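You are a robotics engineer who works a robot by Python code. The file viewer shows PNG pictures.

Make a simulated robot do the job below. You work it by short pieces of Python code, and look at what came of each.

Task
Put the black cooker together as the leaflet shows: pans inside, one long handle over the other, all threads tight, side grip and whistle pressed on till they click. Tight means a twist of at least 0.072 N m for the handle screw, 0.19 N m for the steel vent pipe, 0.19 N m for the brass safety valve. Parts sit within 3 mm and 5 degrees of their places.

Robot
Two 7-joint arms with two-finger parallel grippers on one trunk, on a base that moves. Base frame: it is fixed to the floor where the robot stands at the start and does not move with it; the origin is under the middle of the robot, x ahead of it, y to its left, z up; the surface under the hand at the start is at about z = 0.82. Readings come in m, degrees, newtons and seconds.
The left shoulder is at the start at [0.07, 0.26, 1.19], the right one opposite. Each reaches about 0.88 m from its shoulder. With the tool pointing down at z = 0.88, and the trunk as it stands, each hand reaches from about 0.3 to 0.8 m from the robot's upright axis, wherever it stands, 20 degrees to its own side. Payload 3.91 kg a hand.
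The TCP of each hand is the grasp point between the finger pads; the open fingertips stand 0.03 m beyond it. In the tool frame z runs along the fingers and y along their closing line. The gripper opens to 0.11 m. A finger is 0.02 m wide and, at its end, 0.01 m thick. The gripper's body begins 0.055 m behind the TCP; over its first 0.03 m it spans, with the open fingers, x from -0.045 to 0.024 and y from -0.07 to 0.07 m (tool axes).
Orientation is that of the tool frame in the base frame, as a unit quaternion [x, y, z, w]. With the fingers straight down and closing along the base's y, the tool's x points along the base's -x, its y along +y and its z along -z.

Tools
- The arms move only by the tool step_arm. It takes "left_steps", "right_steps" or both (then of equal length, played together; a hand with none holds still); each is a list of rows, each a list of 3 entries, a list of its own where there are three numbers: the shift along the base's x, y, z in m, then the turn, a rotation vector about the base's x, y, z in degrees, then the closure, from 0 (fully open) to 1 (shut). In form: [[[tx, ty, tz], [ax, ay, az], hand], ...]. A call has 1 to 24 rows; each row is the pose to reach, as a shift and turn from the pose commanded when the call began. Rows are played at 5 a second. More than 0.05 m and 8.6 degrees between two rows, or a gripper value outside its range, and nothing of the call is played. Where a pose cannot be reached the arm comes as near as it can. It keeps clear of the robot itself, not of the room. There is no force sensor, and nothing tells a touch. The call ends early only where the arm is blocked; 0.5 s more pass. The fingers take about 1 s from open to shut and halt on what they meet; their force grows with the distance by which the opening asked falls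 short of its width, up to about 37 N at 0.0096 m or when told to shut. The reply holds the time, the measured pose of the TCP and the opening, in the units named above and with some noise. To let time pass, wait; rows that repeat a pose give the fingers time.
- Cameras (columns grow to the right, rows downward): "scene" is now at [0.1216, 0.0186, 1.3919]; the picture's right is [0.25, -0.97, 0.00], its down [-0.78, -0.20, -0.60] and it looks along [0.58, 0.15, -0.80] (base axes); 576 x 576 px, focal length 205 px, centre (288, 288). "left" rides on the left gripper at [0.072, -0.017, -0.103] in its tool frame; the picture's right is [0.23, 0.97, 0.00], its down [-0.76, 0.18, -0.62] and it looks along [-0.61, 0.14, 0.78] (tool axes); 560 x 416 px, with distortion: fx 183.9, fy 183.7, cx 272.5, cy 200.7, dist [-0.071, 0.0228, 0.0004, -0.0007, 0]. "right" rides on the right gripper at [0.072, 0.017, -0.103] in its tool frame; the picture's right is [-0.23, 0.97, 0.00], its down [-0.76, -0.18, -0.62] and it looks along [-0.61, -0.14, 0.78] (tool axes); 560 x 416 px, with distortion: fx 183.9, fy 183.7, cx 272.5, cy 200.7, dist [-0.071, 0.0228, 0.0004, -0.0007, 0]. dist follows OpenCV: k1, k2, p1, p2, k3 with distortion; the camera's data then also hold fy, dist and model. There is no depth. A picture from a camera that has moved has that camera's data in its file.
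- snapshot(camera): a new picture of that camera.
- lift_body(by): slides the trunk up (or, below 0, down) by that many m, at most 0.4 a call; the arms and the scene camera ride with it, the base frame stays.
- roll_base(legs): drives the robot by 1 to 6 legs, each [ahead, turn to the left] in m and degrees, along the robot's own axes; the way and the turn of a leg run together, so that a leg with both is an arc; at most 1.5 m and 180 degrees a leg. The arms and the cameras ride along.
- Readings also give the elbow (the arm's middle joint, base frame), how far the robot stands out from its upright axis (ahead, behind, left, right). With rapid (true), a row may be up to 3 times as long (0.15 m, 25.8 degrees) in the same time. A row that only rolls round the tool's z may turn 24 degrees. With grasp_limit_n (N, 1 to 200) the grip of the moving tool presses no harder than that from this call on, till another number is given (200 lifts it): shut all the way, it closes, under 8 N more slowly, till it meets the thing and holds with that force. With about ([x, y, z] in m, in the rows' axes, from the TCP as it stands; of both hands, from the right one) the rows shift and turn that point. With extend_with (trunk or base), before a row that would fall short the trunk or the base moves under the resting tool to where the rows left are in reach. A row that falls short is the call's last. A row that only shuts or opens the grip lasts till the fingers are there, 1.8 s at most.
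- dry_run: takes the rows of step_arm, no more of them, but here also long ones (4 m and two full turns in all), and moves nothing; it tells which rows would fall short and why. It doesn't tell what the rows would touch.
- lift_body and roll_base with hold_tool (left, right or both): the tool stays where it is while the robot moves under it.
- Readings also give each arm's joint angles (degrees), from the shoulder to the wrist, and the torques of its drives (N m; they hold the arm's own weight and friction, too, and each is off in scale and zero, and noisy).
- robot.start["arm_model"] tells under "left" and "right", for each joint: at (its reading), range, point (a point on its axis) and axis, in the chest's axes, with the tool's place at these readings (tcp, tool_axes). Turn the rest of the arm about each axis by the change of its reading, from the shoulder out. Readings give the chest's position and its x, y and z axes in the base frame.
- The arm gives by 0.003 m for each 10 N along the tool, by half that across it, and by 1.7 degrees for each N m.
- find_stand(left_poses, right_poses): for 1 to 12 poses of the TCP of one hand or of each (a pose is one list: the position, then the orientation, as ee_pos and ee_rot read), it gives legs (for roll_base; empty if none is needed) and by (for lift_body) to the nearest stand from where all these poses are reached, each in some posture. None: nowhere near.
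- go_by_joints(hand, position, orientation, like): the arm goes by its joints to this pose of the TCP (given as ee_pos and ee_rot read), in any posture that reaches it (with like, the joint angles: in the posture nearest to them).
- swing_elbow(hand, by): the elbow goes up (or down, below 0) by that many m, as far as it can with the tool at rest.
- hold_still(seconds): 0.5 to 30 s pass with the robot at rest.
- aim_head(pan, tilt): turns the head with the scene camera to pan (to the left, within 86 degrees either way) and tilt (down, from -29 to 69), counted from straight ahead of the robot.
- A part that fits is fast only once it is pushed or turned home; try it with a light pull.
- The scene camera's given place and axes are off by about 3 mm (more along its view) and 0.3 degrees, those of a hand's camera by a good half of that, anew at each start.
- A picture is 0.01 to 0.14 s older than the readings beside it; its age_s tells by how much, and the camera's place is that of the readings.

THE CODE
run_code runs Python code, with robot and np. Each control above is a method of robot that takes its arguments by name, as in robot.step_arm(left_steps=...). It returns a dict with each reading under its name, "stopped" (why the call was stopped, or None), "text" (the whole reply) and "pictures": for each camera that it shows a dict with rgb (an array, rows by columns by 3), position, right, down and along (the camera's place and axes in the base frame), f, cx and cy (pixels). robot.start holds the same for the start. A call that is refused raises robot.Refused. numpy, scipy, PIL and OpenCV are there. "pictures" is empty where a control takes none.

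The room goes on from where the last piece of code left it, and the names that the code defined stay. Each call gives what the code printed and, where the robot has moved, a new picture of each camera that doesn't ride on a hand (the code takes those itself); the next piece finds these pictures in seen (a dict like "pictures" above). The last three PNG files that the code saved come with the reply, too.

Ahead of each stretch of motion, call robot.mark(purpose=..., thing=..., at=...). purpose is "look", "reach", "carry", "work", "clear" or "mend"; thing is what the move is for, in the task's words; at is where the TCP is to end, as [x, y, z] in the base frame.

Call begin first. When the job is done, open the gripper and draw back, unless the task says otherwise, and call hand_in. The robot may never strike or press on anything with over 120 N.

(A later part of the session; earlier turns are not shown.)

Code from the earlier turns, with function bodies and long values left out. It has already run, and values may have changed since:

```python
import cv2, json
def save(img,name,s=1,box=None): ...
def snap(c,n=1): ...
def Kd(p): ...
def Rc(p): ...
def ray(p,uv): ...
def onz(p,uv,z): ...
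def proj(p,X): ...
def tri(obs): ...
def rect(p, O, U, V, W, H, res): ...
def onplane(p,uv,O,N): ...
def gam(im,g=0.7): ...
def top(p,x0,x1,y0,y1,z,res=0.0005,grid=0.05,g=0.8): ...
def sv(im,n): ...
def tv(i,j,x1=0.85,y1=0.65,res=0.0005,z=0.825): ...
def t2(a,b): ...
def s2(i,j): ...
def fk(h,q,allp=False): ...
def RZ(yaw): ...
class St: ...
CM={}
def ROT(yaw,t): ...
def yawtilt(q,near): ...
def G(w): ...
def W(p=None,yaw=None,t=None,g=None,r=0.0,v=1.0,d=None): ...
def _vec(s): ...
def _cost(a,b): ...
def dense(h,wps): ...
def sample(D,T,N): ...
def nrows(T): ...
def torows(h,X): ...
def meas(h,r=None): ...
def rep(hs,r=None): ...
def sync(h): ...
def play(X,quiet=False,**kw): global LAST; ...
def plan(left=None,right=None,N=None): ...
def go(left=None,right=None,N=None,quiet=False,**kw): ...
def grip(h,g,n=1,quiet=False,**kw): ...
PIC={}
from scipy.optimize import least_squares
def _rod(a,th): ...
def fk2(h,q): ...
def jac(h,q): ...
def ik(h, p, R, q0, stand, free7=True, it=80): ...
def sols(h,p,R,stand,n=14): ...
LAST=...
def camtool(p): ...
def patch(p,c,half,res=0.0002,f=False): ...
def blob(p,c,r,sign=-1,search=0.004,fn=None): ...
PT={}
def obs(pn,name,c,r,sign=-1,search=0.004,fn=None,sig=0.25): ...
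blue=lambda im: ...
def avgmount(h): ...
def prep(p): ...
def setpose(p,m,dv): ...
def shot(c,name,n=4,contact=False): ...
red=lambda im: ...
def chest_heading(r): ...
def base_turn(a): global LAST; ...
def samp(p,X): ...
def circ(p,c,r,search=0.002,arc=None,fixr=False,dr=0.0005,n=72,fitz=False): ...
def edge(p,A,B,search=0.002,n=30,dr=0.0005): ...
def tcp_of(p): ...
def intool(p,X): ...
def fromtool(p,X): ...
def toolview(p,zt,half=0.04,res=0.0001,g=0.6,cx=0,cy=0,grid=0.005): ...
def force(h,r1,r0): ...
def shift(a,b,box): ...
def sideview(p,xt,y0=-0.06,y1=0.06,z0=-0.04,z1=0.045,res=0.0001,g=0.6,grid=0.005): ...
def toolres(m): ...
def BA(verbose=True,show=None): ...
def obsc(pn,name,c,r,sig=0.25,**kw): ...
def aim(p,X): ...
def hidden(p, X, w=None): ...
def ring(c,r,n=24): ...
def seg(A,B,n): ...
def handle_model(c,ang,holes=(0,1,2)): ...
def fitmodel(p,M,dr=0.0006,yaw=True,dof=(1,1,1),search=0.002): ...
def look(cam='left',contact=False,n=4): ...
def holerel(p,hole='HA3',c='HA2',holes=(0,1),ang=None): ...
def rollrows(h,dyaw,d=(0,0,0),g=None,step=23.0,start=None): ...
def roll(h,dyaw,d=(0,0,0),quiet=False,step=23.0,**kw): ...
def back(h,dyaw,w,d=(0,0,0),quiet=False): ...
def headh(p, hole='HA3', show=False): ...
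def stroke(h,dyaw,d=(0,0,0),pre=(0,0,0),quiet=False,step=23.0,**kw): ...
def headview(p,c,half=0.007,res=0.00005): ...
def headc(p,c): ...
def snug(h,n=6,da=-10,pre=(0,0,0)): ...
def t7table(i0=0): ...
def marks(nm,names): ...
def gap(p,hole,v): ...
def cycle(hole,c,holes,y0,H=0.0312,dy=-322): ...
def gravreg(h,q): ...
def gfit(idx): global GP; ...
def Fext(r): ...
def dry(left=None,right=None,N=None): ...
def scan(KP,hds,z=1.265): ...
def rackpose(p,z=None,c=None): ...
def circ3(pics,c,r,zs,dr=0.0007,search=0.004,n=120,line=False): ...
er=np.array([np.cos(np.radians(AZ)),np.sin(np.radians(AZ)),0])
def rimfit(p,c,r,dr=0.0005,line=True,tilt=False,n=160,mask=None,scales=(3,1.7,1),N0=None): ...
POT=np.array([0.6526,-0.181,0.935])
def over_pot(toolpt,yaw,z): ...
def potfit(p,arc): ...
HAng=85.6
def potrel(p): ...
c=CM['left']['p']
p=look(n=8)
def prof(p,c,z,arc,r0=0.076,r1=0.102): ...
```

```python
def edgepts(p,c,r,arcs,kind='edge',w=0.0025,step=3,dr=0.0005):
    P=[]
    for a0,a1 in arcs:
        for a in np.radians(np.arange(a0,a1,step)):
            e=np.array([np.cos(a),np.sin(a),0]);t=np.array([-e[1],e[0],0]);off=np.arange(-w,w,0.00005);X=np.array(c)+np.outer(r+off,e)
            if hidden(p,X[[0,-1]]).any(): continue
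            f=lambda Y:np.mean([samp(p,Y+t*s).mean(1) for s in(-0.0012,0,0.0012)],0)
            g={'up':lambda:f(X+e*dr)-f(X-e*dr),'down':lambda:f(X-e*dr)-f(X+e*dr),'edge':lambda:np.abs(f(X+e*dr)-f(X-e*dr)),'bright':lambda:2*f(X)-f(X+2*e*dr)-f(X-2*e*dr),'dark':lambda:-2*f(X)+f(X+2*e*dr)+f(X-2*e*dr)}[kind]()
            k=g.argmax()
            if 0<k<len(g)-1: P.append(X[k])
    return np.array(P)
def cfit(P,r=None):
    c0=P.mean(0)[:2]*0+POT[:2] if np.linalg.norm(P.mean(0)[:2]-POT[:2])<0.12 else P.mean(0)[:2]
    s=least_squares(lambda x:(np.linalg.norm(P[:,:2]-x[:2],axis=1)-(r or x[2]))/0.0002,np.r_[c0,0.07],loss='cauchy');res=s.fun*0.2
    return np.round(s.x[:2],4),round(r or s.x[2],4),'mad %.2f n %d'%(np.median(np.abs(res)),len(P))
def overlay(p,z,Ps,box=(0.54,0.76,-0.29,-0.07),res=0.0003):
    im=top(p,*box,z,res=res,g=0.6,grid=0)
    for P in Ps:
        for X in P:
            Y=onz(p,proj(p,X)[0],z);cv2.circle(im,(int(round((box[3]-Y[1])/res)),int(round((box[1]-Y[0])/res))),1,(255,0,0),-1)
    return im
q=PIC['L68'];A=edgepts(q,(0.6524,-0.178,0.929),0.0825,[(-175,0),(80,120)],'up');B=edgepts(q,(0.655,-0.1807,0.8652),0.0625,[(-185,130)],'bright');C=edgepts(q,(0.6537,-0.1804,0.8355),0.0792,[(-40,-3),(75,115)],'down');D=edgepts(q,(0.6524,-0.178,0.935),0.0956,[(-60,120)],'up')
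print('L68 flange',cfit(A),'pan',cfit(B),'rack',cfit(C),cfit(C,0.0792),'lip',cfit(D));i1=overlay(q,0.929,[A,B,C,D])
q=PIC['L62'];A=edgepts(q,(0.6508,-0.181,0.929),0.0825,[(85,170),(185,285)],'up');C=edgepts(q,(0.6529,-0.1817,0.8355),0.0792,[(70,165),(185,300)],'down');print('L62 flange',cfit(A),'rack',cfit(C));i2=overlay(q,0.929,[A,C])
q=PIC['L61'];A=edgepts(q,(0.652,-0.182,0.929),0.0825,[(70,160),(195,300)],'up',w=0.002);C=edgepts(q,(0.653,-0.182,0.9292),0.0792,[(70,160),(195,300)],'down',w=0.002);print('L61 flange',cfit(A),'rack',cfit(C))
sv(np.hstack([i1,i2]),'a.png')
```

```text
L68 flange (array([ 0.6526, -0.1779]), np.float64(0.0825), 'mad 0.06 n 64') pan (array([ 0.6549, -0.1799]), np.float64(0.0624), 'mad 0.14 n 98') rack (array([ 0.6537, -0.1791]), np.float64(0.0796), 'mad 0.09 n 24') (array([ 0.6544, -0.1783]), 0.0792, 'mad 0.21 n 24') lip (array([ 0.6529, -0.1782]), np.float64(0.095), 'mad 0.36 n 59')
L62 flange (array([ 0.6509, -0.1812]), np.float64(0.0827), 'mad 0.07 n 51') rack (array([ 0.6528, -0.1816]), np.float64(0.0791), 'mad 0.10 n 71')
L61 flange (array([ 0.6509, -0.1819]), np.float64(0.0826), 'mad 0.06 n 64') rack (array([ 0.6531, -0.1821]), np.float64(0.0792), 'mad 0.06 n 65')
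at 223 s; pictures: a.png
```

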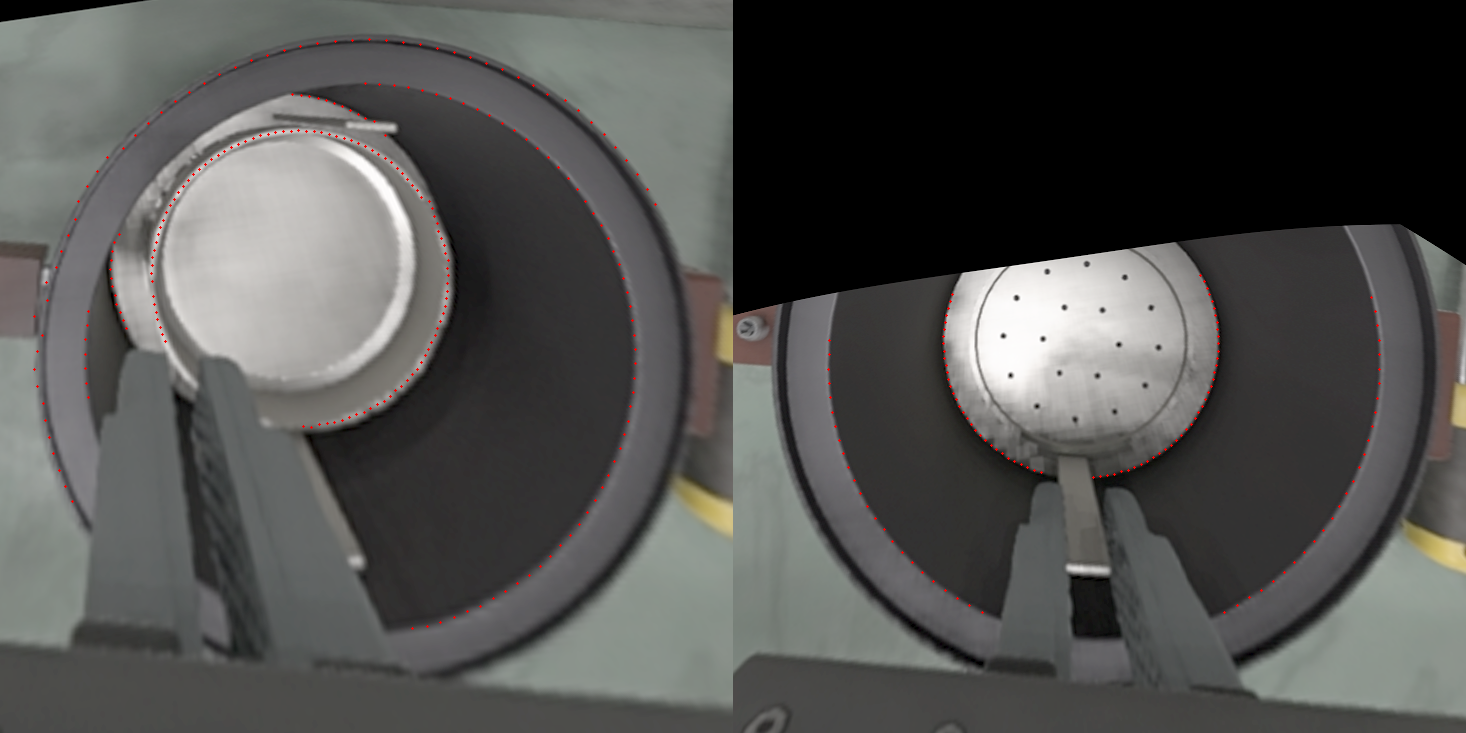

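```python
def stack(p,pan_z=None,arcF=[(85,170),(185,285)],arcR=[(70,165),(185,300)],arcP=[(75,170),(185,300)],c0=None,off=(0,0),show=None):
    c0=np.array(POT if c0 is None else c0,float)[:2];A=edgepts(p,(*c0,0.929),0.0825,arcF,'up',w=0.004);F=cfit(A);A=edgepts(p,(*F[0],0.929),F[1],arcF,'up',w=0.0015);F=cfit(A)
    # the flange's known radius gives the camera's true height
    cam=p['position'];k=0.0826/F[1];dz=(cam[2]-0.929)*(1-k);z=lambda v:v+dz
    F=cfit(edgepts(p,(*(cam[:2]+(F[0]-cam[:2])*k),z(0.929)),0.0826,arcF,'up',w=0.0015));out={'pot':F[0],'dz':dz};Ps=[A];print('pot',F,'dz %.1f'%(dz*1e3))
    if arcR:
        C=edgepts(p,(*(F[0]+off),z(0.8355)),0.0792,arcR,'down',w=0.003);R=cfit(C,0.0792);print('  rack-pot mm',np.round((R[0]-F[0])*1e3,1),R[2],'free r',cfit(C)[1]);out['rack']=R[0]-F[0];Ps.append(C)
    if pan_z:
        B=edgepts(p,(*(F[0]+off),z(pan_z)),0.0624,arcP,'bright',w=0.003);Q=cfit(B);print('  pan-pot mm',np.round((Q[0]-F[0])*1e3,1),Q[1:],'z by radius %.4f'%(cam[2]-dz-(cam[2]-z(pan_z))*0.0624/Q[1]));out['pan']=Q[0]-F[0];Ps.append(B)
    if show: sv(overlay(p,0.929,Ps,res=0.00025),show)
    return out
robot.mark(purpose='mend',thing='rack',at=[0.59,-0.174,0.935])
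q=PIC['L68'];a=aim(q,[0.6544-0.0634,-0.1783+0.0045,0.935])
go(left=[W([a[0]+0.004,a[1]+0.004,0.98],-184.9,g=G(0.026),r=0.012,v=0.7),W([a[0],a[1],0.962],r=0.005,v=0.4),W([a[0],a[1],0.958],v=0.3)],quiet=True)
p=look(n=8);o=stack(p,0.8652,off=(0.002,-0.001),show='a.png');sv(toolview(p,tcp_of(p)[2]-0.924,half=0.025,res=0.00008,g=0.7),'b.png');print(tcp_of(p))
```

```text
pot (array([ 0.6516, -0.1778]), np.float64(0.0826), 'mad 0.05 n 50') dz -0.5
  rack-pot mm [ 1.6 -0.7] mad 0.16 n 67 free r 0.0791
  pan-pot mm [ 1.5 -2. ] (np.float64(0.0622), 'mad 0.18 n 69') z by radius 0.8646
[ 0.5901 -0.1738  0.9556]
at 225 s; pictures: scene, a.png, b.png
```

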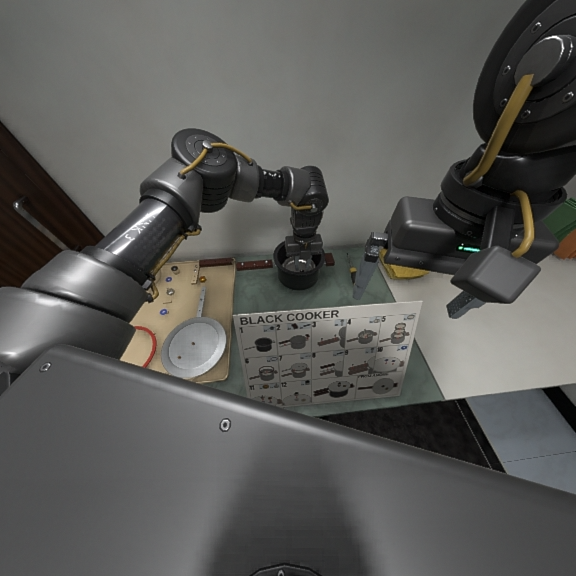

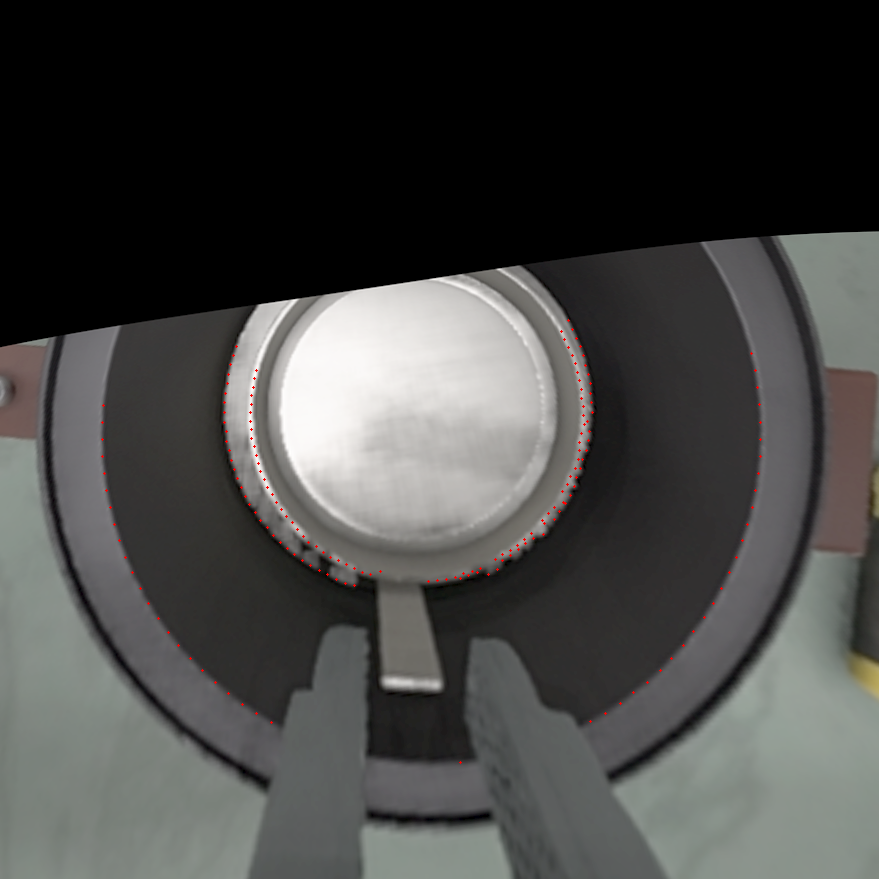

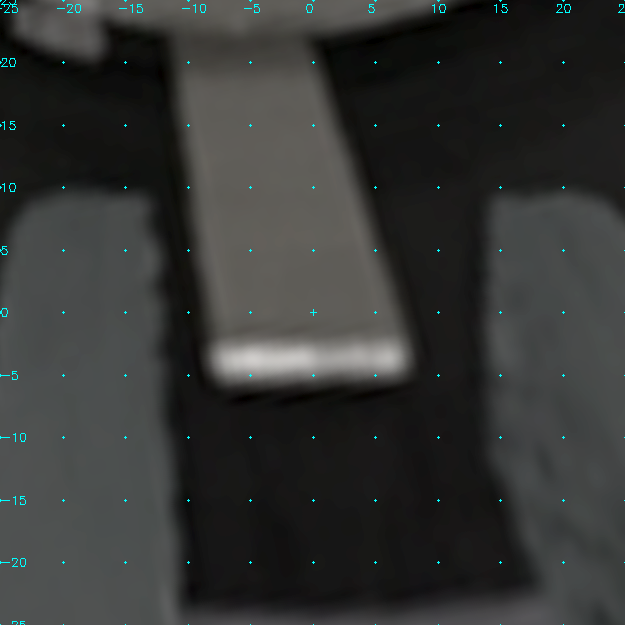

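```python
go(left=[W(d=[0,0,-0.023],v=0.35)],quiet=True);grip('left',1.0,quiet=True)
go(left=[W(d=[-0.0015,0.0014,0.0003],v=0.03)]);print(Fext(LAST))
p=look(n=8);o=stack(p,0.8652,off=(0.0,0.0),show='a.png')
```

```text
left p [ 0.5886 -0.1731  0.9333] err mm [ 0.8  0.7 -2. ] yaw -184.8 (0.09) tilt [-0.11  0.12] open 0.0156 
   q [96.0, 2.9, -120.1, 67.2, -64.2, 16.8, -3.2] tq [24.81, -1.21, 5.36, -1.74, 0.01, 0.13, 0.18] elb [0.5117, 0.0387, 1.2874]
   t 227.4 chest [0.0014, -0.0002, 1.2614] stopped None
(array([-0.6476,  0.3153,  2.0529]), np.float64(-0.055543226023655606))
pot (array([ 0.6509, -0.1784]), np.float64(0.0826), 'mad 0.07 n 51') dz -0.3
  rack-pot mm [0.1 0.3] mad 0.17 n 70 free r 0.0792
  pan-pot mm [-0.1 -0.8] (np.float64(0.0623), 'mad 0.24 n 68') z by radius 0.8649
at 227 s; pictures: scene, a.png
```

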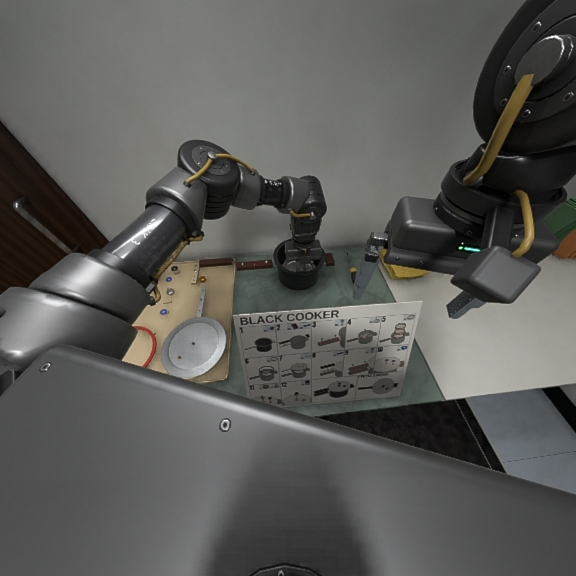

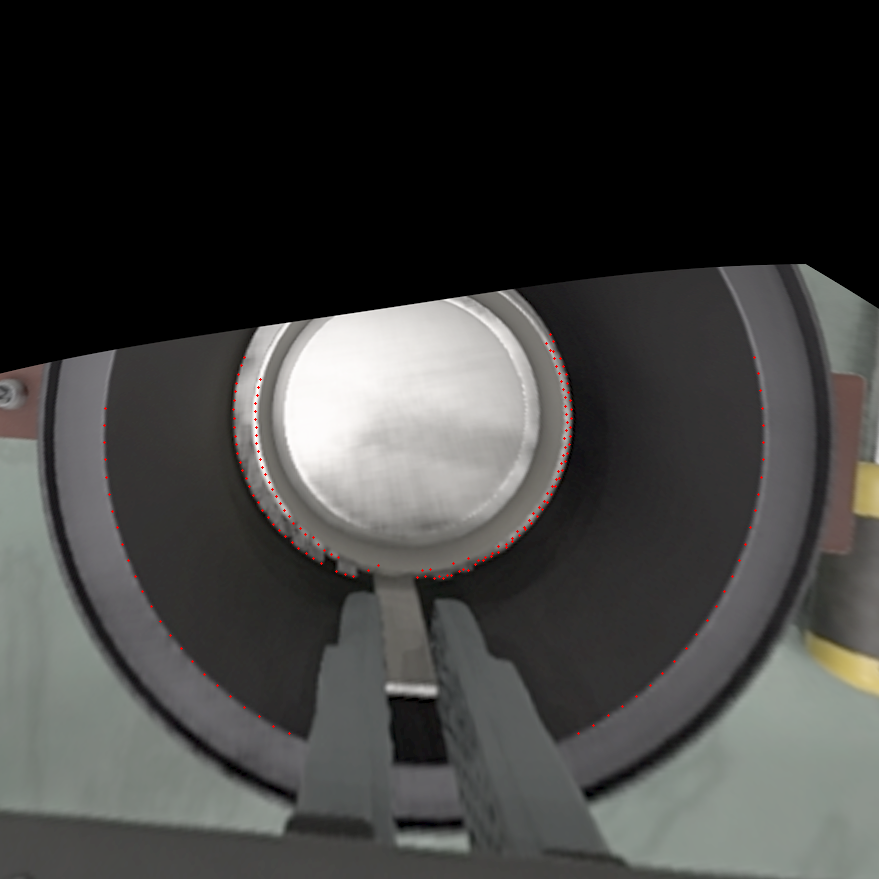

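```python
POT=np.array([0.6512,-0.1783,0.935])
robot.mark(purpose='clear',thing='rack',at=[0.59,-0.174,0.99])
go(left=[W(d=[0,0,-0.0003],g=G(0.0215))],N=2,quiet=True)
PAN2=np.array([0.739,0.4385,0.883]);g2=PAN2+er*0.0622;c=CM['left']['p']
wl=[W([c[0],c[1],0.995],v=0.7,r=0.015),W([0.62,0.1,1.0],-120,r=0.08),W([g2[0]-0.001,g2[1]-0.001,0.94],-35,g=G(0.022))]
if dry(left=wl+[W([g2[0],g2[1],0.9])]):
    robot.mark(purpose='reach',thing='pan',at=[float(g2[0]),float(g2[1]),0.9])
    go(left=wl);p=look(n=8);print(p['name']);save(gam(p['rgb'],0.8),'a.png',2.5)
    f=rimfit(p,PAN2,0.0624,scales=(6,3,1.7,1));print(f)
    sv(top(p,0.66,0.83,0.35,0.52,f[0][2],res=0.0002,g=0.9,grid=0.02),'b.png')
```

```text
23 rows: every row is in reach
left p [0.7042 0.388  0.9401] err mm [1.9 1.5 0.1] yaw -35.3 (-0.28) tilt [ 0.22 -0.07] open 0.0216 
   q [98.4, 65.5, -119.6, 66.3, -71.1, 11.6, 81.7] tq [14.62, -3.68, 5.5, -0.74, 0.04, 0.05, 0.3] elb [0.4796, 0.4308, 1.2735]
   t 233.2 chest [0.0014, 0.0003, 1.2611] stopped None
L71
(array([0.7401, 0.4401, 0.8824]), np.float64(2.13), array([], dtype=float64), np.int64(135))
at 233 s; pictures: scene, a.png, b.png
```

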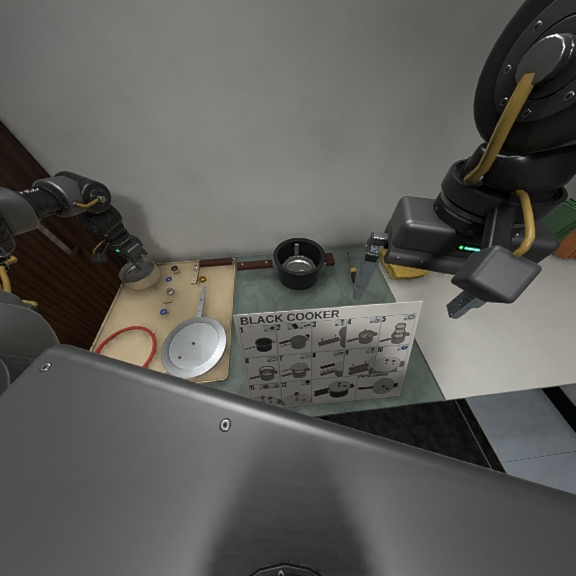

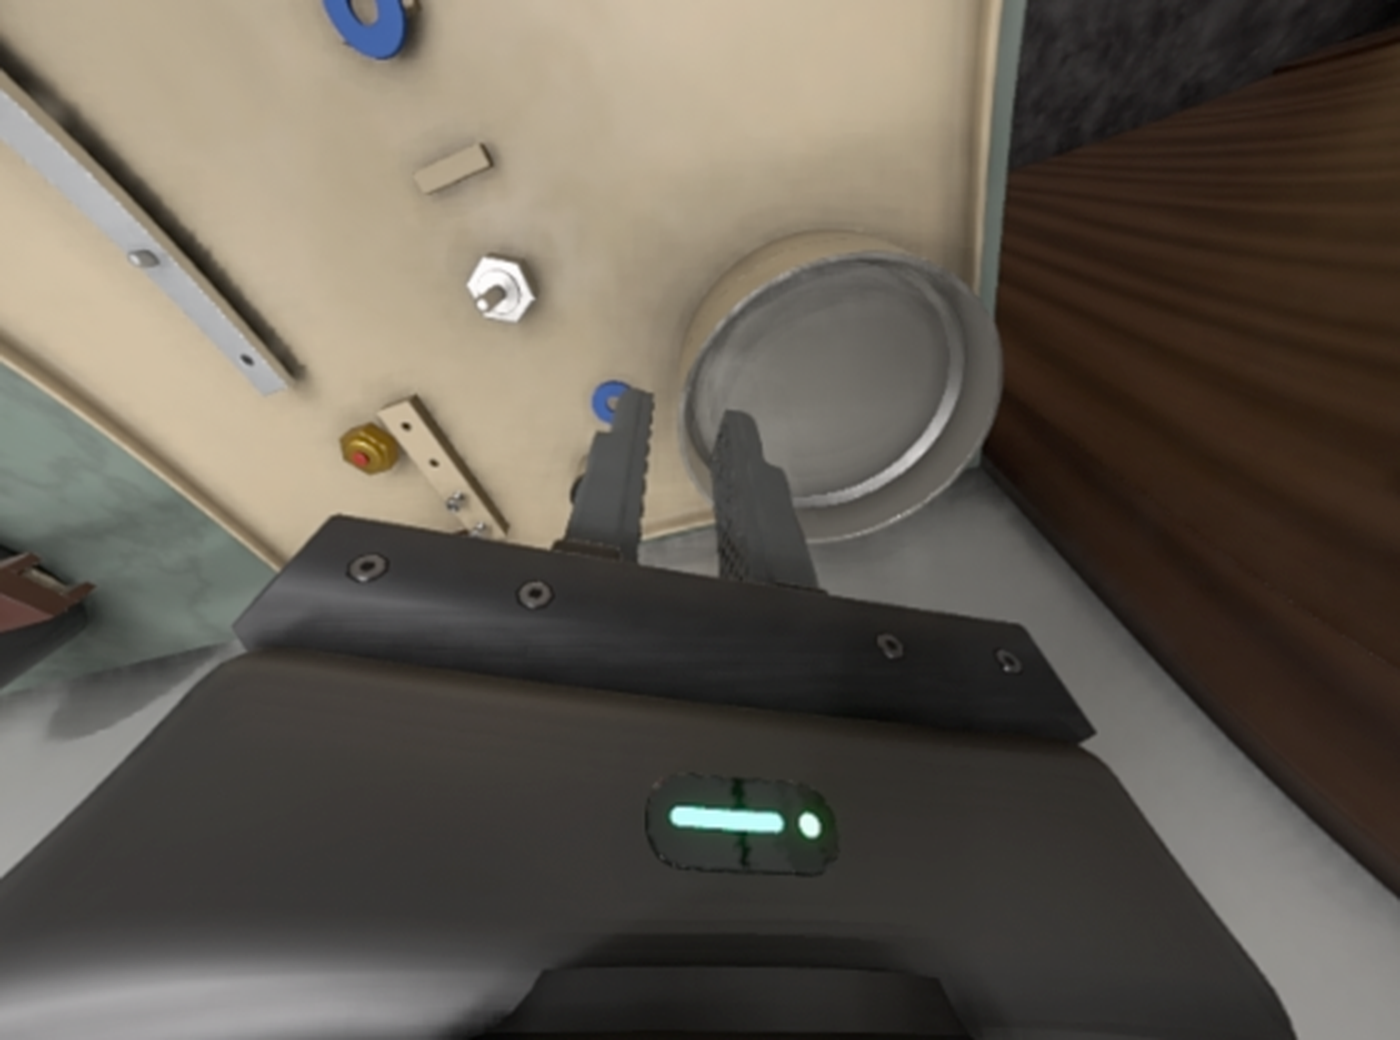

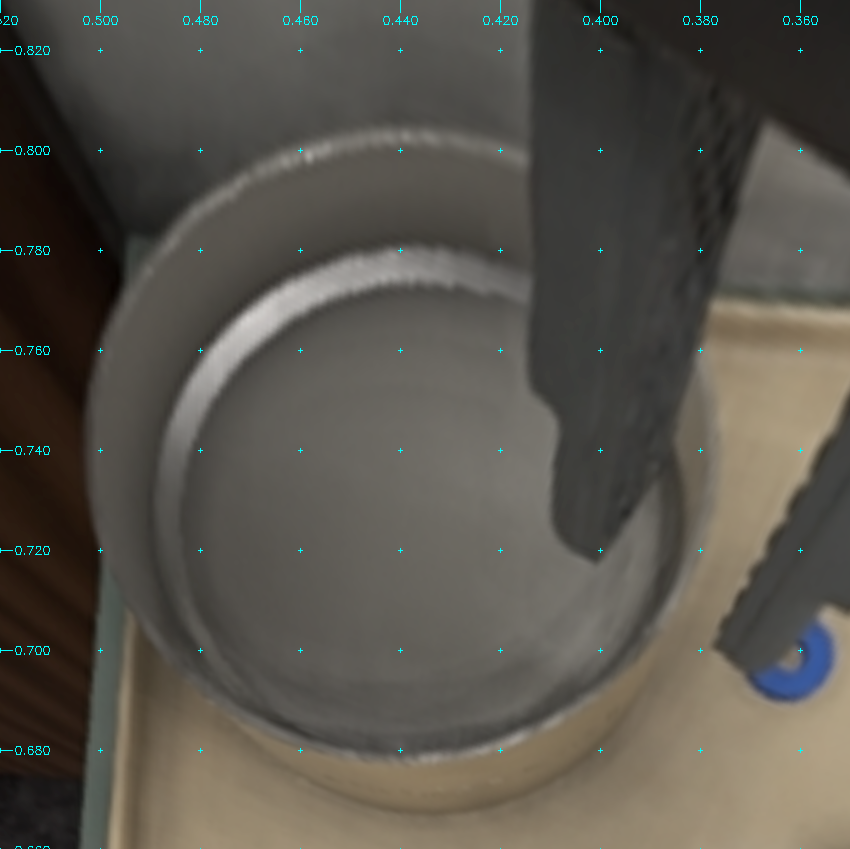

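```python
def pick_pan(p,f,depth):
    g=f[0]+er*0.0621;a=aim(p,[g[0],g[1],f[0][2]+0.03-depth])
    go(left=[W([a[0],a[1],a[2]+0.025],r=0.005,v=0.6),W(a,v=0.4)],quiet=True)
    q=look();f2=rimfit(q,f[0],0.0624);t=intool(q,f2[0]);print('before closing',f2,t)
    assert abs(t[1]-0.062)<0.005 and abs(t[0])<0.005
    grip('left',1.0);assert 0.001<LAST['left_opening']<0.005
    q=look();f2=rimfit(q,f2[0],0.0624);t=intool(q,f2[0]);print('held',f2,t);return t
def carry_pan(t):
    robot.mark(purpose='carry',thing='pan',at=[0.657,-0.118,0.91])
    c=CM['left']['p'];hp=over_pot(t,-184.7,0.975+t[2])+[-0.001,-0.001,0.001]
    wl=[W([c[0],c[1],c[2]+0.05],v=0.6,r=0.02),W([0.61,0.27,1.005],-70,r=0.08),W([0.635,-0.02,1.005],-170,r=0.05),W(hp,-184.7)]
    assert dry(left=wl);go(left=wl)
def heldpan(p,t):
    c=fromtool(p,t);f=rimfit(p,c,0.0624,tilt=True);c=f[0];Q=cfit(edgepts(p,c,0.0624,[(-180,180)],'bright',w=0.002));cam=p['position'];k=0.0624/Q[1];C=cam+(np.r_[Q[0],c[2]]-cam)*k
    print('held pan',C,Q[2],'tilt',f[2],'tool',intool(p,C));return C
tp=pick_pan(p,f,0.014);carry_pan(tp)
p=look(n=8);print(p['name']);C=heldpan(p,tp);o=stack(p,0.8652,arcF=[(-45,0),(75,115)],arcR=None,arcP=[(-15,90)],show='a.png');print('held-pot',(C[:2]-o['pot'])*1e3)
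```

```text
before closing (array([0.7399, 0.4414, 0.8807]), np.float64(2.06), array([], dtype=float64), np.int64(135)) [0.0011 0.0641 0.016 ]
left p [0.7035 0.3888 0.8958] err mm [ 0.6  0.9 -2.5] yaw -35.4 (-0.38) tilt [ 0.33 -0.1 ] open 0.0022 
   q [91.5, 64.0, -119.0, 63.4, -65.2, 12.3, 81.8] tq [15.59, -1.79, 5.21, -1.42, 0.07, 0.0, 0.21] elb [0.4824, 0.4205, 1.2503]
   t 234.9 chest [0.0012, 0.0002, 1.2611] stopped None
held (array([0.7361, 0.4424, 0.8789]), np.float64(2.17), array([], dtype=float64), np.int64(119)) [0.0048 0.0627 0.0175]
22 rows: every row is in reach
left p [ 0.6533 -0.1175  0.9923] err mm [ 2.7 -1.1 -1.2] yaw -184.9 (-0.23) tilt [-0.35 -0.1 ] open 0.0021 
   q [103.7, 9.5, -125.1, 66.4, -64.0, 25.1, -11.2] tq [24.93, -0.97, 4.82, -2.85, 0.2, -0.04, 0.28] elb [0.526, 0.081, 1.3286]
   t 239.8 chest [0.0011, 0.0001, 1.2574] stopped None
L74
held pan [ 0.6508 -0.178   0.9769] mad 0.07 n 46 tilt [1.63 0.26] tool [0.0031 0.0611 0.016 ]
pot (array([ 0.652 , -0.1787]), np.float64(0.0826), 'mad 0.03 n 25') dz 0.4
  pan-pot mm [0.9 0.3] (np.float64(0.0618), 'mad 0.07 n 35') z by radius 0.8630
held-pot [-1.2299  0.7209]
at 240 s; pictures: scene, a.png
```

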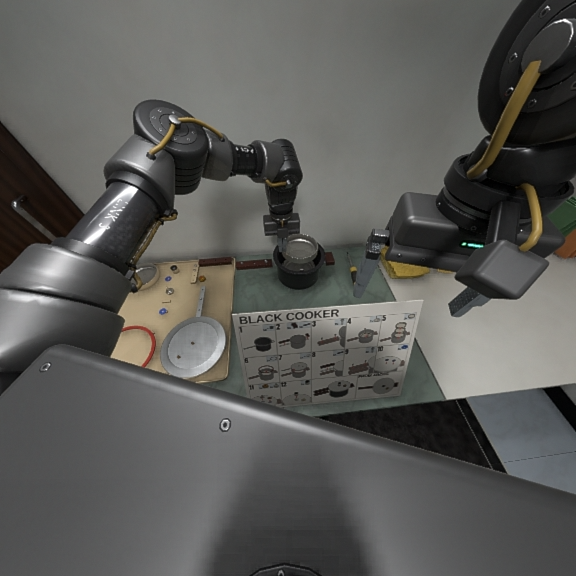

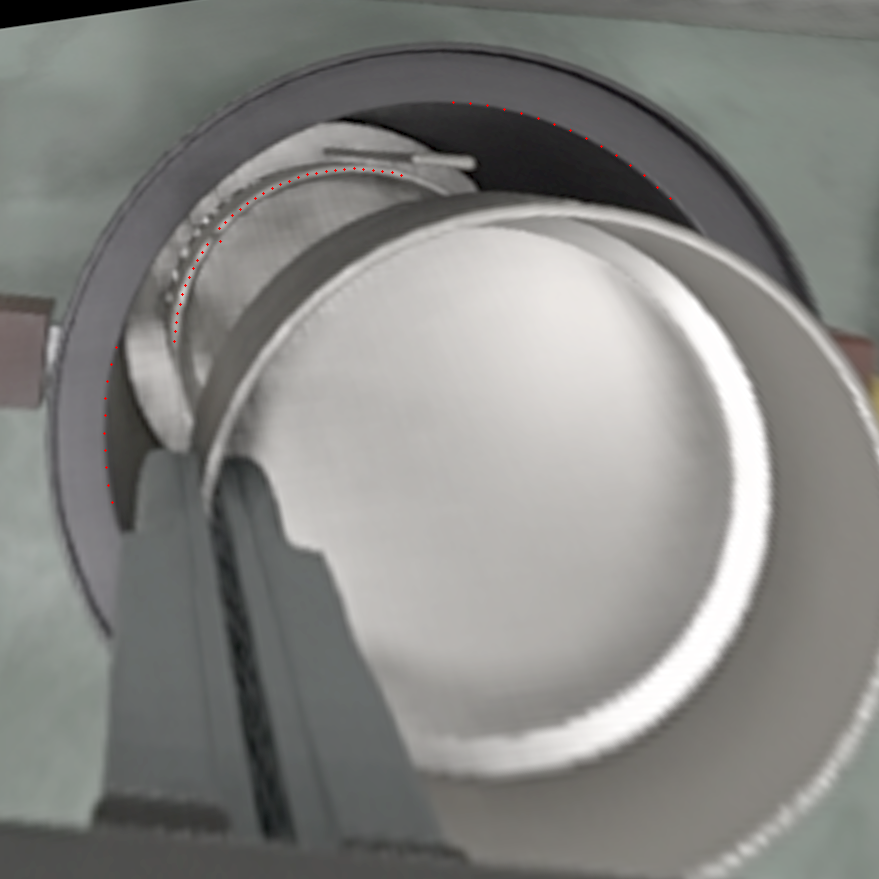

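```python
Ph=p;th=intool(p,C);print(Fext(LAST))
go(left=[W(d=[0.0012,-0.0012,-0.012],v=0.4,r=0.004),W(d=[0,0,0.8975-(C[2]-o['dz'])+0.012],v=0.4)]);print(Fext(LAST))
p=look(n=8);print(p['name'],shift(Ph,p,(330,130,410,225)));o=stack(p,None,arcF=[(-130,90)],arcR=None,show='a.png');Cn=fromtool(p,th);print('held-pot',(Cn[:2]-o['pot'])*1e3,'rim z',Cn[2]-o['dz'])
```

```text
(array([ 0.2939, -0.2412,  0.9303]), np.float64(0.04476019557920424))
left p [ 0.6531 -0.1162  0.9131] err mm [ 1.3  1.4 -1.4] yaw -184.7 (-0.00) tilt [-0.33  0.24] open 0.0021 
   q [95.3, 7.9, -126.6, 61.3, -59.6, 21.2, -12.2] tq [24.41, -1.18, 4.36, -1.91, 0.16, -0.02, 0.22] elb [0.5276, 0.0702, 1.2738]
   t 241.4 chest [0.0012, -0.0001, 1.2574] stopped None
(array([ 0.0133, -0.2023, -0.7471]), np.float64(-0.015409156477219688))
L75 [ 0.02 -0.06]
pot (array([ 0.6508, -0.1817]), np.float64(0.0826), 'mad 0.22 n 58') dz -3.0
held-pot [-0.035   4.2365] rim z 0.9006853938911179
at 241 s; pictures: scene, a.png
```

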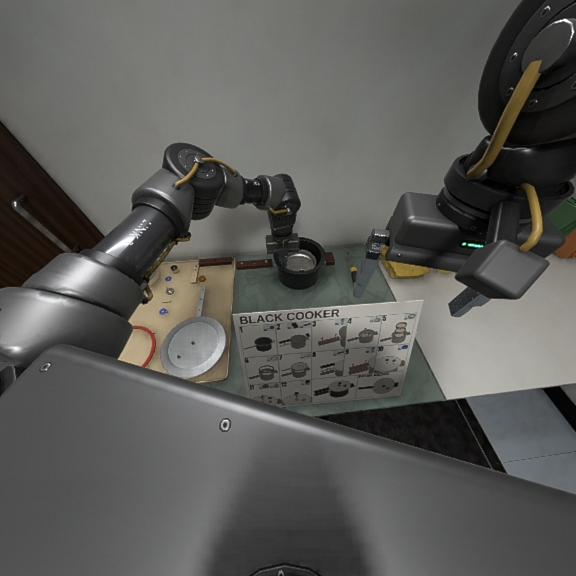

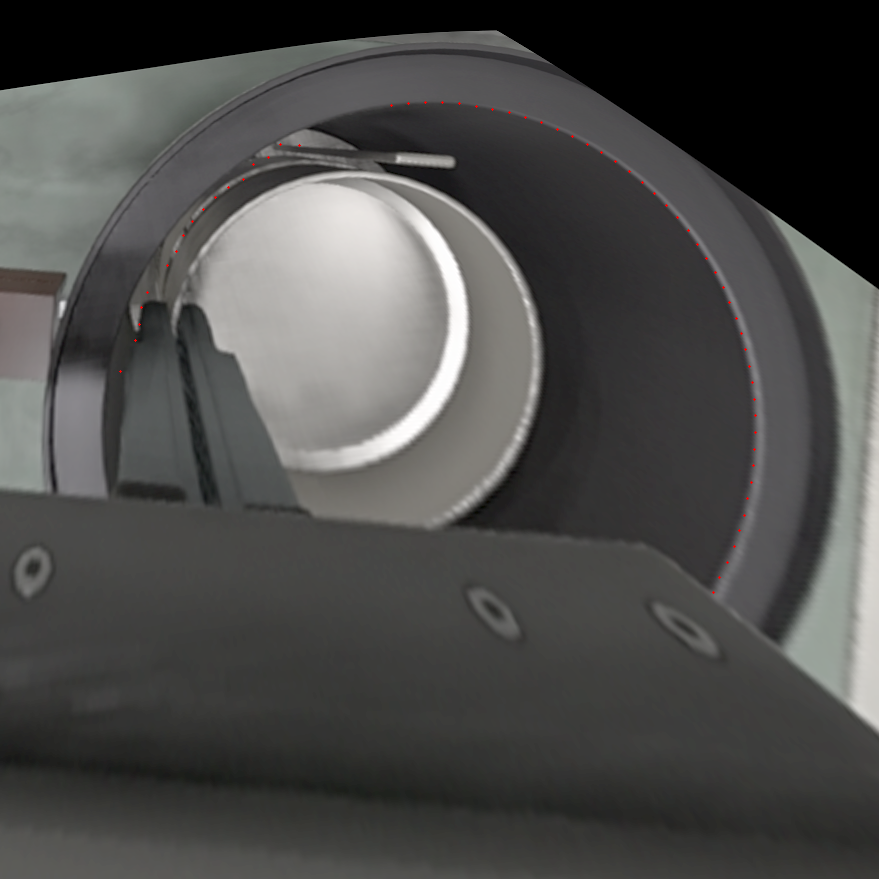

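```python
def potpose(p,up,down=(),c0=None,show=None,extra=[]):
    c=np.array(POT if c0 is None else c0,float)[:2];r=0.0826
    for w in (0.003,0.0012):
        A=edgepts(p,(*c,0.929),r,up,'up',w=w,step=2)
        if down: A=np.vstack([A,edgepts(p,(*c,0.929),r,down,'down',w=w,step=2)])
        F=cfit(A);c,r=F[0],F[1]
    cam=p['position'];k=0.0826/r;dz=(cam[2]-0.929)*(1-k);c=cam[:2]+(c-cam[:2])*k
    if show: sv(overlay(p,0.929,[A]+extra,res=0.00025),show)
    print('pot',c,'dz %.1f'%(dz*1e3),F[2]);return c,dz
c,dz=potpose(p,[(-115,5),(88,100)],[(25,45)],show='a.png');print('held-pot',(Cn[:2]-c)*1e3,'rim z',Cn[2]-dz)
```

```text
pot [ 0.6519 -0.1779] dz -1.0 mad 0.03 n 69
held-pot [-1.122   0.4335] rim z 0.8985948748229478
at 241 s; pictures: a.png
```

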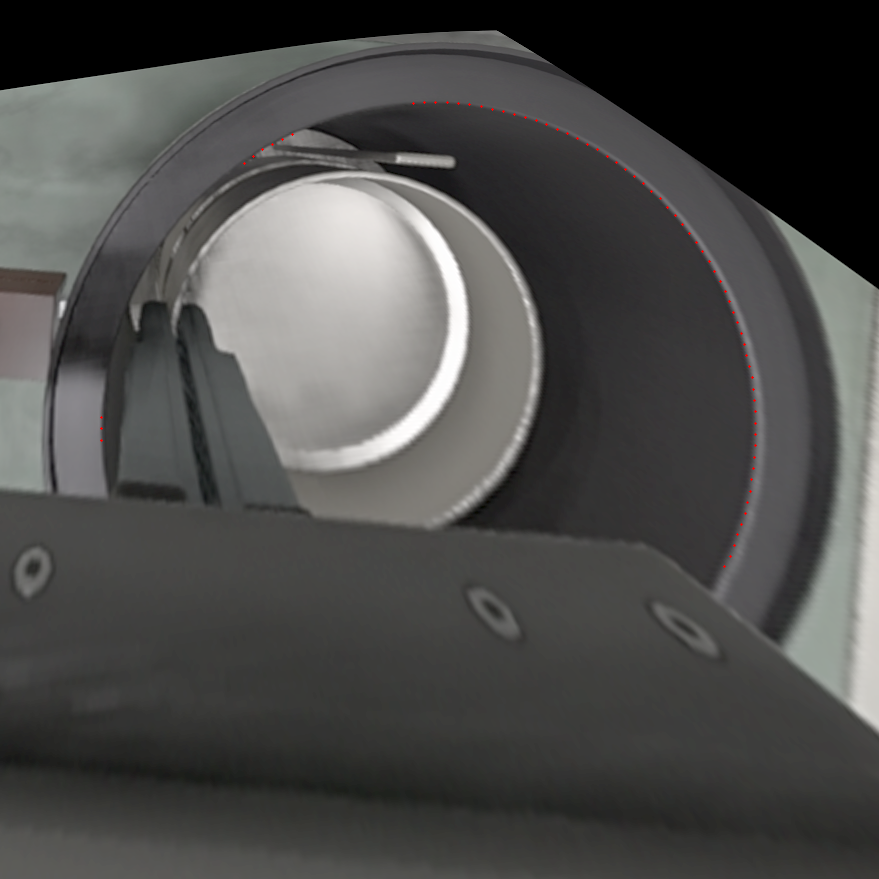

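```python
go(left=[W(d=[0.001,-0.0008,-0.0015],v=0.06),W(d=[0,0,-0.0048],v=0.08)]);print(Fext(LAST))
p=look(n=8);print(shift(Ph,p,(330,130,410,225)));c,dz=potpose(p,[(-115,5),(88,100)],[(25,45)]);Cn=fromtool(p,th);print('held-pot',(Cn[:2]-c)*1e3,'rim z',Cn[2]-dz)
```

```text
left p [ 0.6544 -0.1181  0.9083] err mm [1.6 0.3 0.1] yaw -184.7 (-0.00) tilt [-0.34  0.13] open 0.0021 
   q [94.5, 7.4, -127.0, 59.9, -59.2, 21.5, -12.7] tq [25.23, -1.48, 5.19, -2.23, 0.16, -0.02, 0.23] elb [0.5244, 0.0688, 1.2698]
   t 242.6 chest [0.0012, 0.0, 1.2574] stopped None
(array([-0.1641, -0.3938,  1.2679]), np.float64(-0.005430013951209817))
[-0.06 -0.05]
pot [ 0.6514 -0.1788] dz 0.6 mad 0.04 n 73
held-pot [ 0.8144 -0.223 ] rim z 0.8920695778044813
at 243 s; pictures: scene
```

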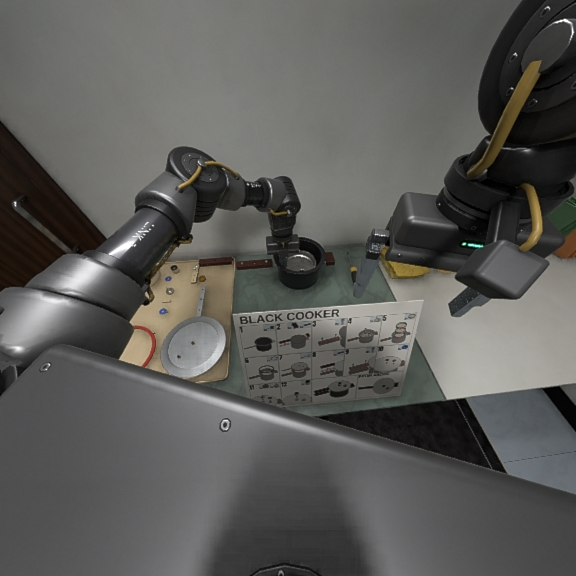

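```python
go(left=[W(d=[-0.0005,-0.0002,-0.0014],v=0.05)]);print(Fext(LAST))
robot.mark(purpose='clear',thing='pan',at=[0.653,-0.12,0.99])
grip('left',G(0.0062),quiet=True)
c=CM['left']['p'];go(left=[W([c[0],c[1],c[2]+0.02],v=0.3,r=0.004),W([c[0],c[1],0.99],v=0.7)],quiet=True)
def toppan(p,z,show='a.png'):
    c,dz=potpose(p,[(-175,-5),(85,115)]);B=edgepts(p,(*c,z+dz),0.0624,[(-185,130)],'bright',w=0.003);Q=cfit(B);cam=p['position'];k=0.0624/Q[1];Cc=cam+(np.r_[Q[0],z+dz]-cam)*k
    print('pan-pot at given z',(Q[0]-c)*1e3,Q[1:],' by radius',(Cc[:2]-c)*1e3,'z',Cc[2]-dz);sv(overlay(p,0.929,[B],res=0.00025),show)
p=look(n=8);toppan(p,0.892)
```

```text
left p [ 0.6526 -0.1174  0.9071] err mm [0.3 1.2 0.3] yaw -184.8 (-0.11) tilt [-0.23  0.01] open 0.0021 
   q [94.4, 7.5, -126.9, 60.1, -59.1, 21.1, -12.6] tq [23.51, -1.61, 4.0, -2.54, 0.31, 0.03, 0.18] elb [0.5253, 0.0666, 1.2665]
   t 243.4 chest [0.0009, 0.0001, 1.2575] stopped None
(array([ 0.2144, -0.749 , -2.3281]), np.float64(-0.055360933811668483))
pot [ 0.6499 -0.177 ] dz 1.4 mad 0.05 n 94
pan-pot at given z [-0.336  -0.2068] (np.float64(0.0624), 'mad 0.13 n 95')  by radius [-0.336  -0.2068] z 0.892
at 246 s; pictures: scene, a.png
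```

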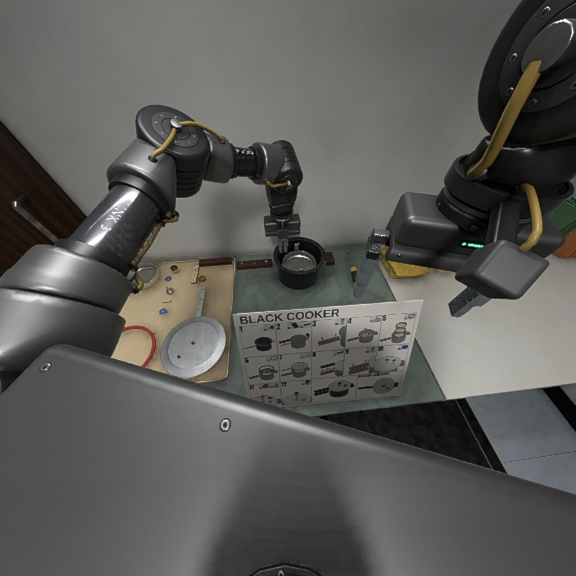

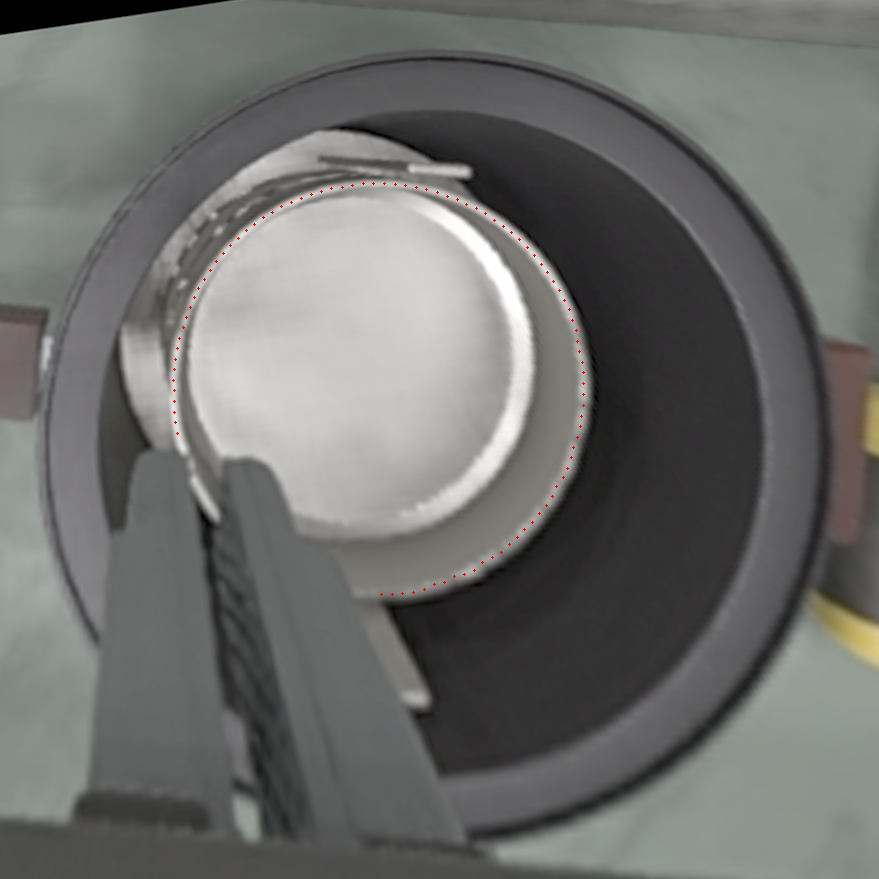

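```python
PAN3=np.array([0.7395,0.4405,0.855]);g3=PAN3+er*0.0622;c=CM['left']['p']
wl=[W([0.635,0.1,1.0],-120,r=0.08),W([g3[0]-0.001,g3[1]-0.001,0.94],-35,g=G(0.022),r=0.02),W([g3[0]-0.001,g3[1]-0.001,0.91],v=0.6)]
assert dry(left=wl+[W([g3[0],g3[1],0.87])])
robot.mark(purpose='reach',thing='pan',at=[float(g3[0]),float(g3[1]),0.871])
go(left=wl);p=look(n=8);f=rimfit(p,PAN3,0.0624,scales=(6,3,1.7,1));print(f);save(gam(p['rgb'],0.8),'b.png',2)
assert np.linalg.norm(f[0]-PAN3)<0.005 and f[1]>1.8
tp=pick_pan(p,f,0.014);carry_pan(tp)
p=look(n=8);print(p['name']);C=heldpan(p,tp);c,dz=potpose(p,[(-45,-5),(80,115)],[(25,55)],show='a.png');print('held-pot',(C[:2]-c)*1e3,C[2]-dz)
```

```text
22 rows: every row is in reach
left p [0.7031 0.3898 0.9083] err mm [ 0.3  1.3 -1.7] yaw -35.0 (-0.02) tilt [-0.03 -0.11] open 0.022 
   q [93.8, 64.9, -118.5, 64.6, -67.7, 11.9, 81.7] tq [15.57, -2.69, 5.2, -1.46, -0.08, 0.07, 0.19] elb [0.4828, 0.4297, 1.2527]
   t 251.2 chest [-0.0001, 0.0, 1.2558] stopped None
(array([0.7355, 0.4438, 0.8601]), np.float64(1.81), array([], dtype=float64), np.int64(134))
Traceback (most recent call last):
  File "code93", line 7, in <module>
    assert np.linalg.norm(f[0]-PAN3)<0.005 and f[1]>1.8
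           ^^^^^^^^^^^^^^^^^^^^^^^^^^^^^^^^^^^^^^^^^^^^
AssertionError
at 251 s; pictures: scene, b.png
```

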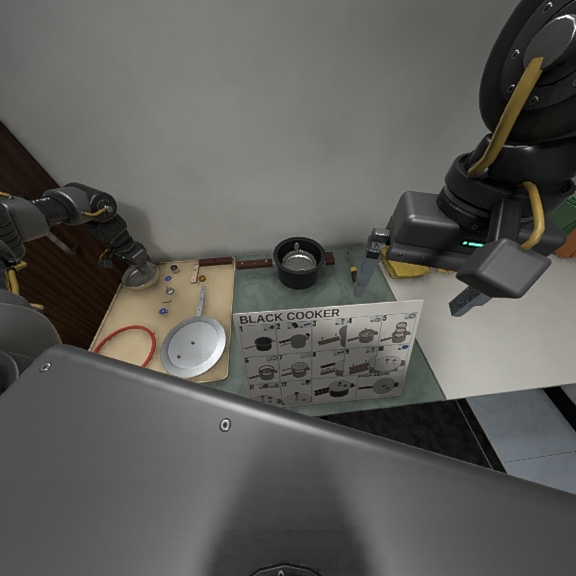

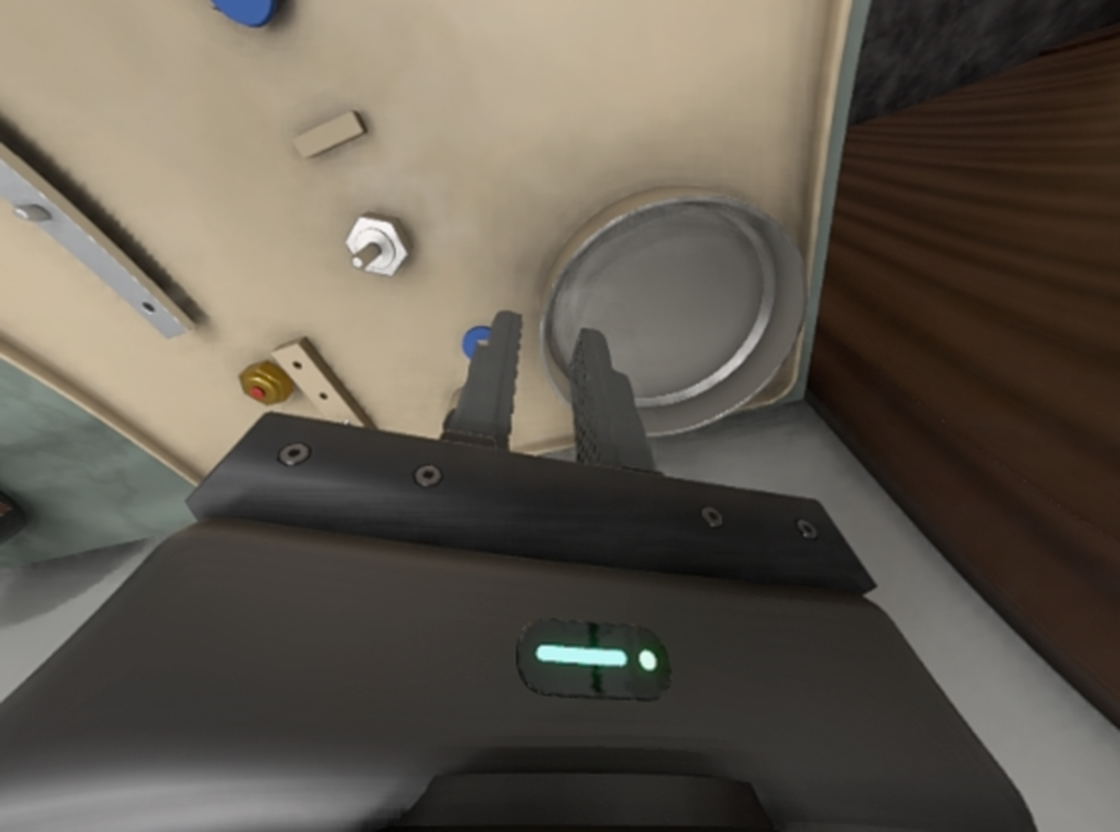

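```python
def rim2(p,c,z,r=0.0624):
    c=np.array(c[:2],float)
    for w in (0.005,0.002):
        B=edgepts(p,(*c,z),r,[(-180,180)],'bright',w=w)
        s=least_squares(lambda x:(np.linalg.norm(B[:,:2]-x,axis=1)-r)/0.0004,c,loss='cauchy');c=s.x
    return np.r_[c,z],np.median(np.abs(s.fun))*0.4,B
C3,mad,B=rim2(p,PAN3,0.855);print(C3,mad)
sv(overlay(p,0.855,[B],box=(0.66,0.82,0.36,0.52),res=0.0002),'a.png')
```

```text
[0.737  0.4404 0.855 ] 0.2645165159948504
at 251 s; pictures: a.png
```

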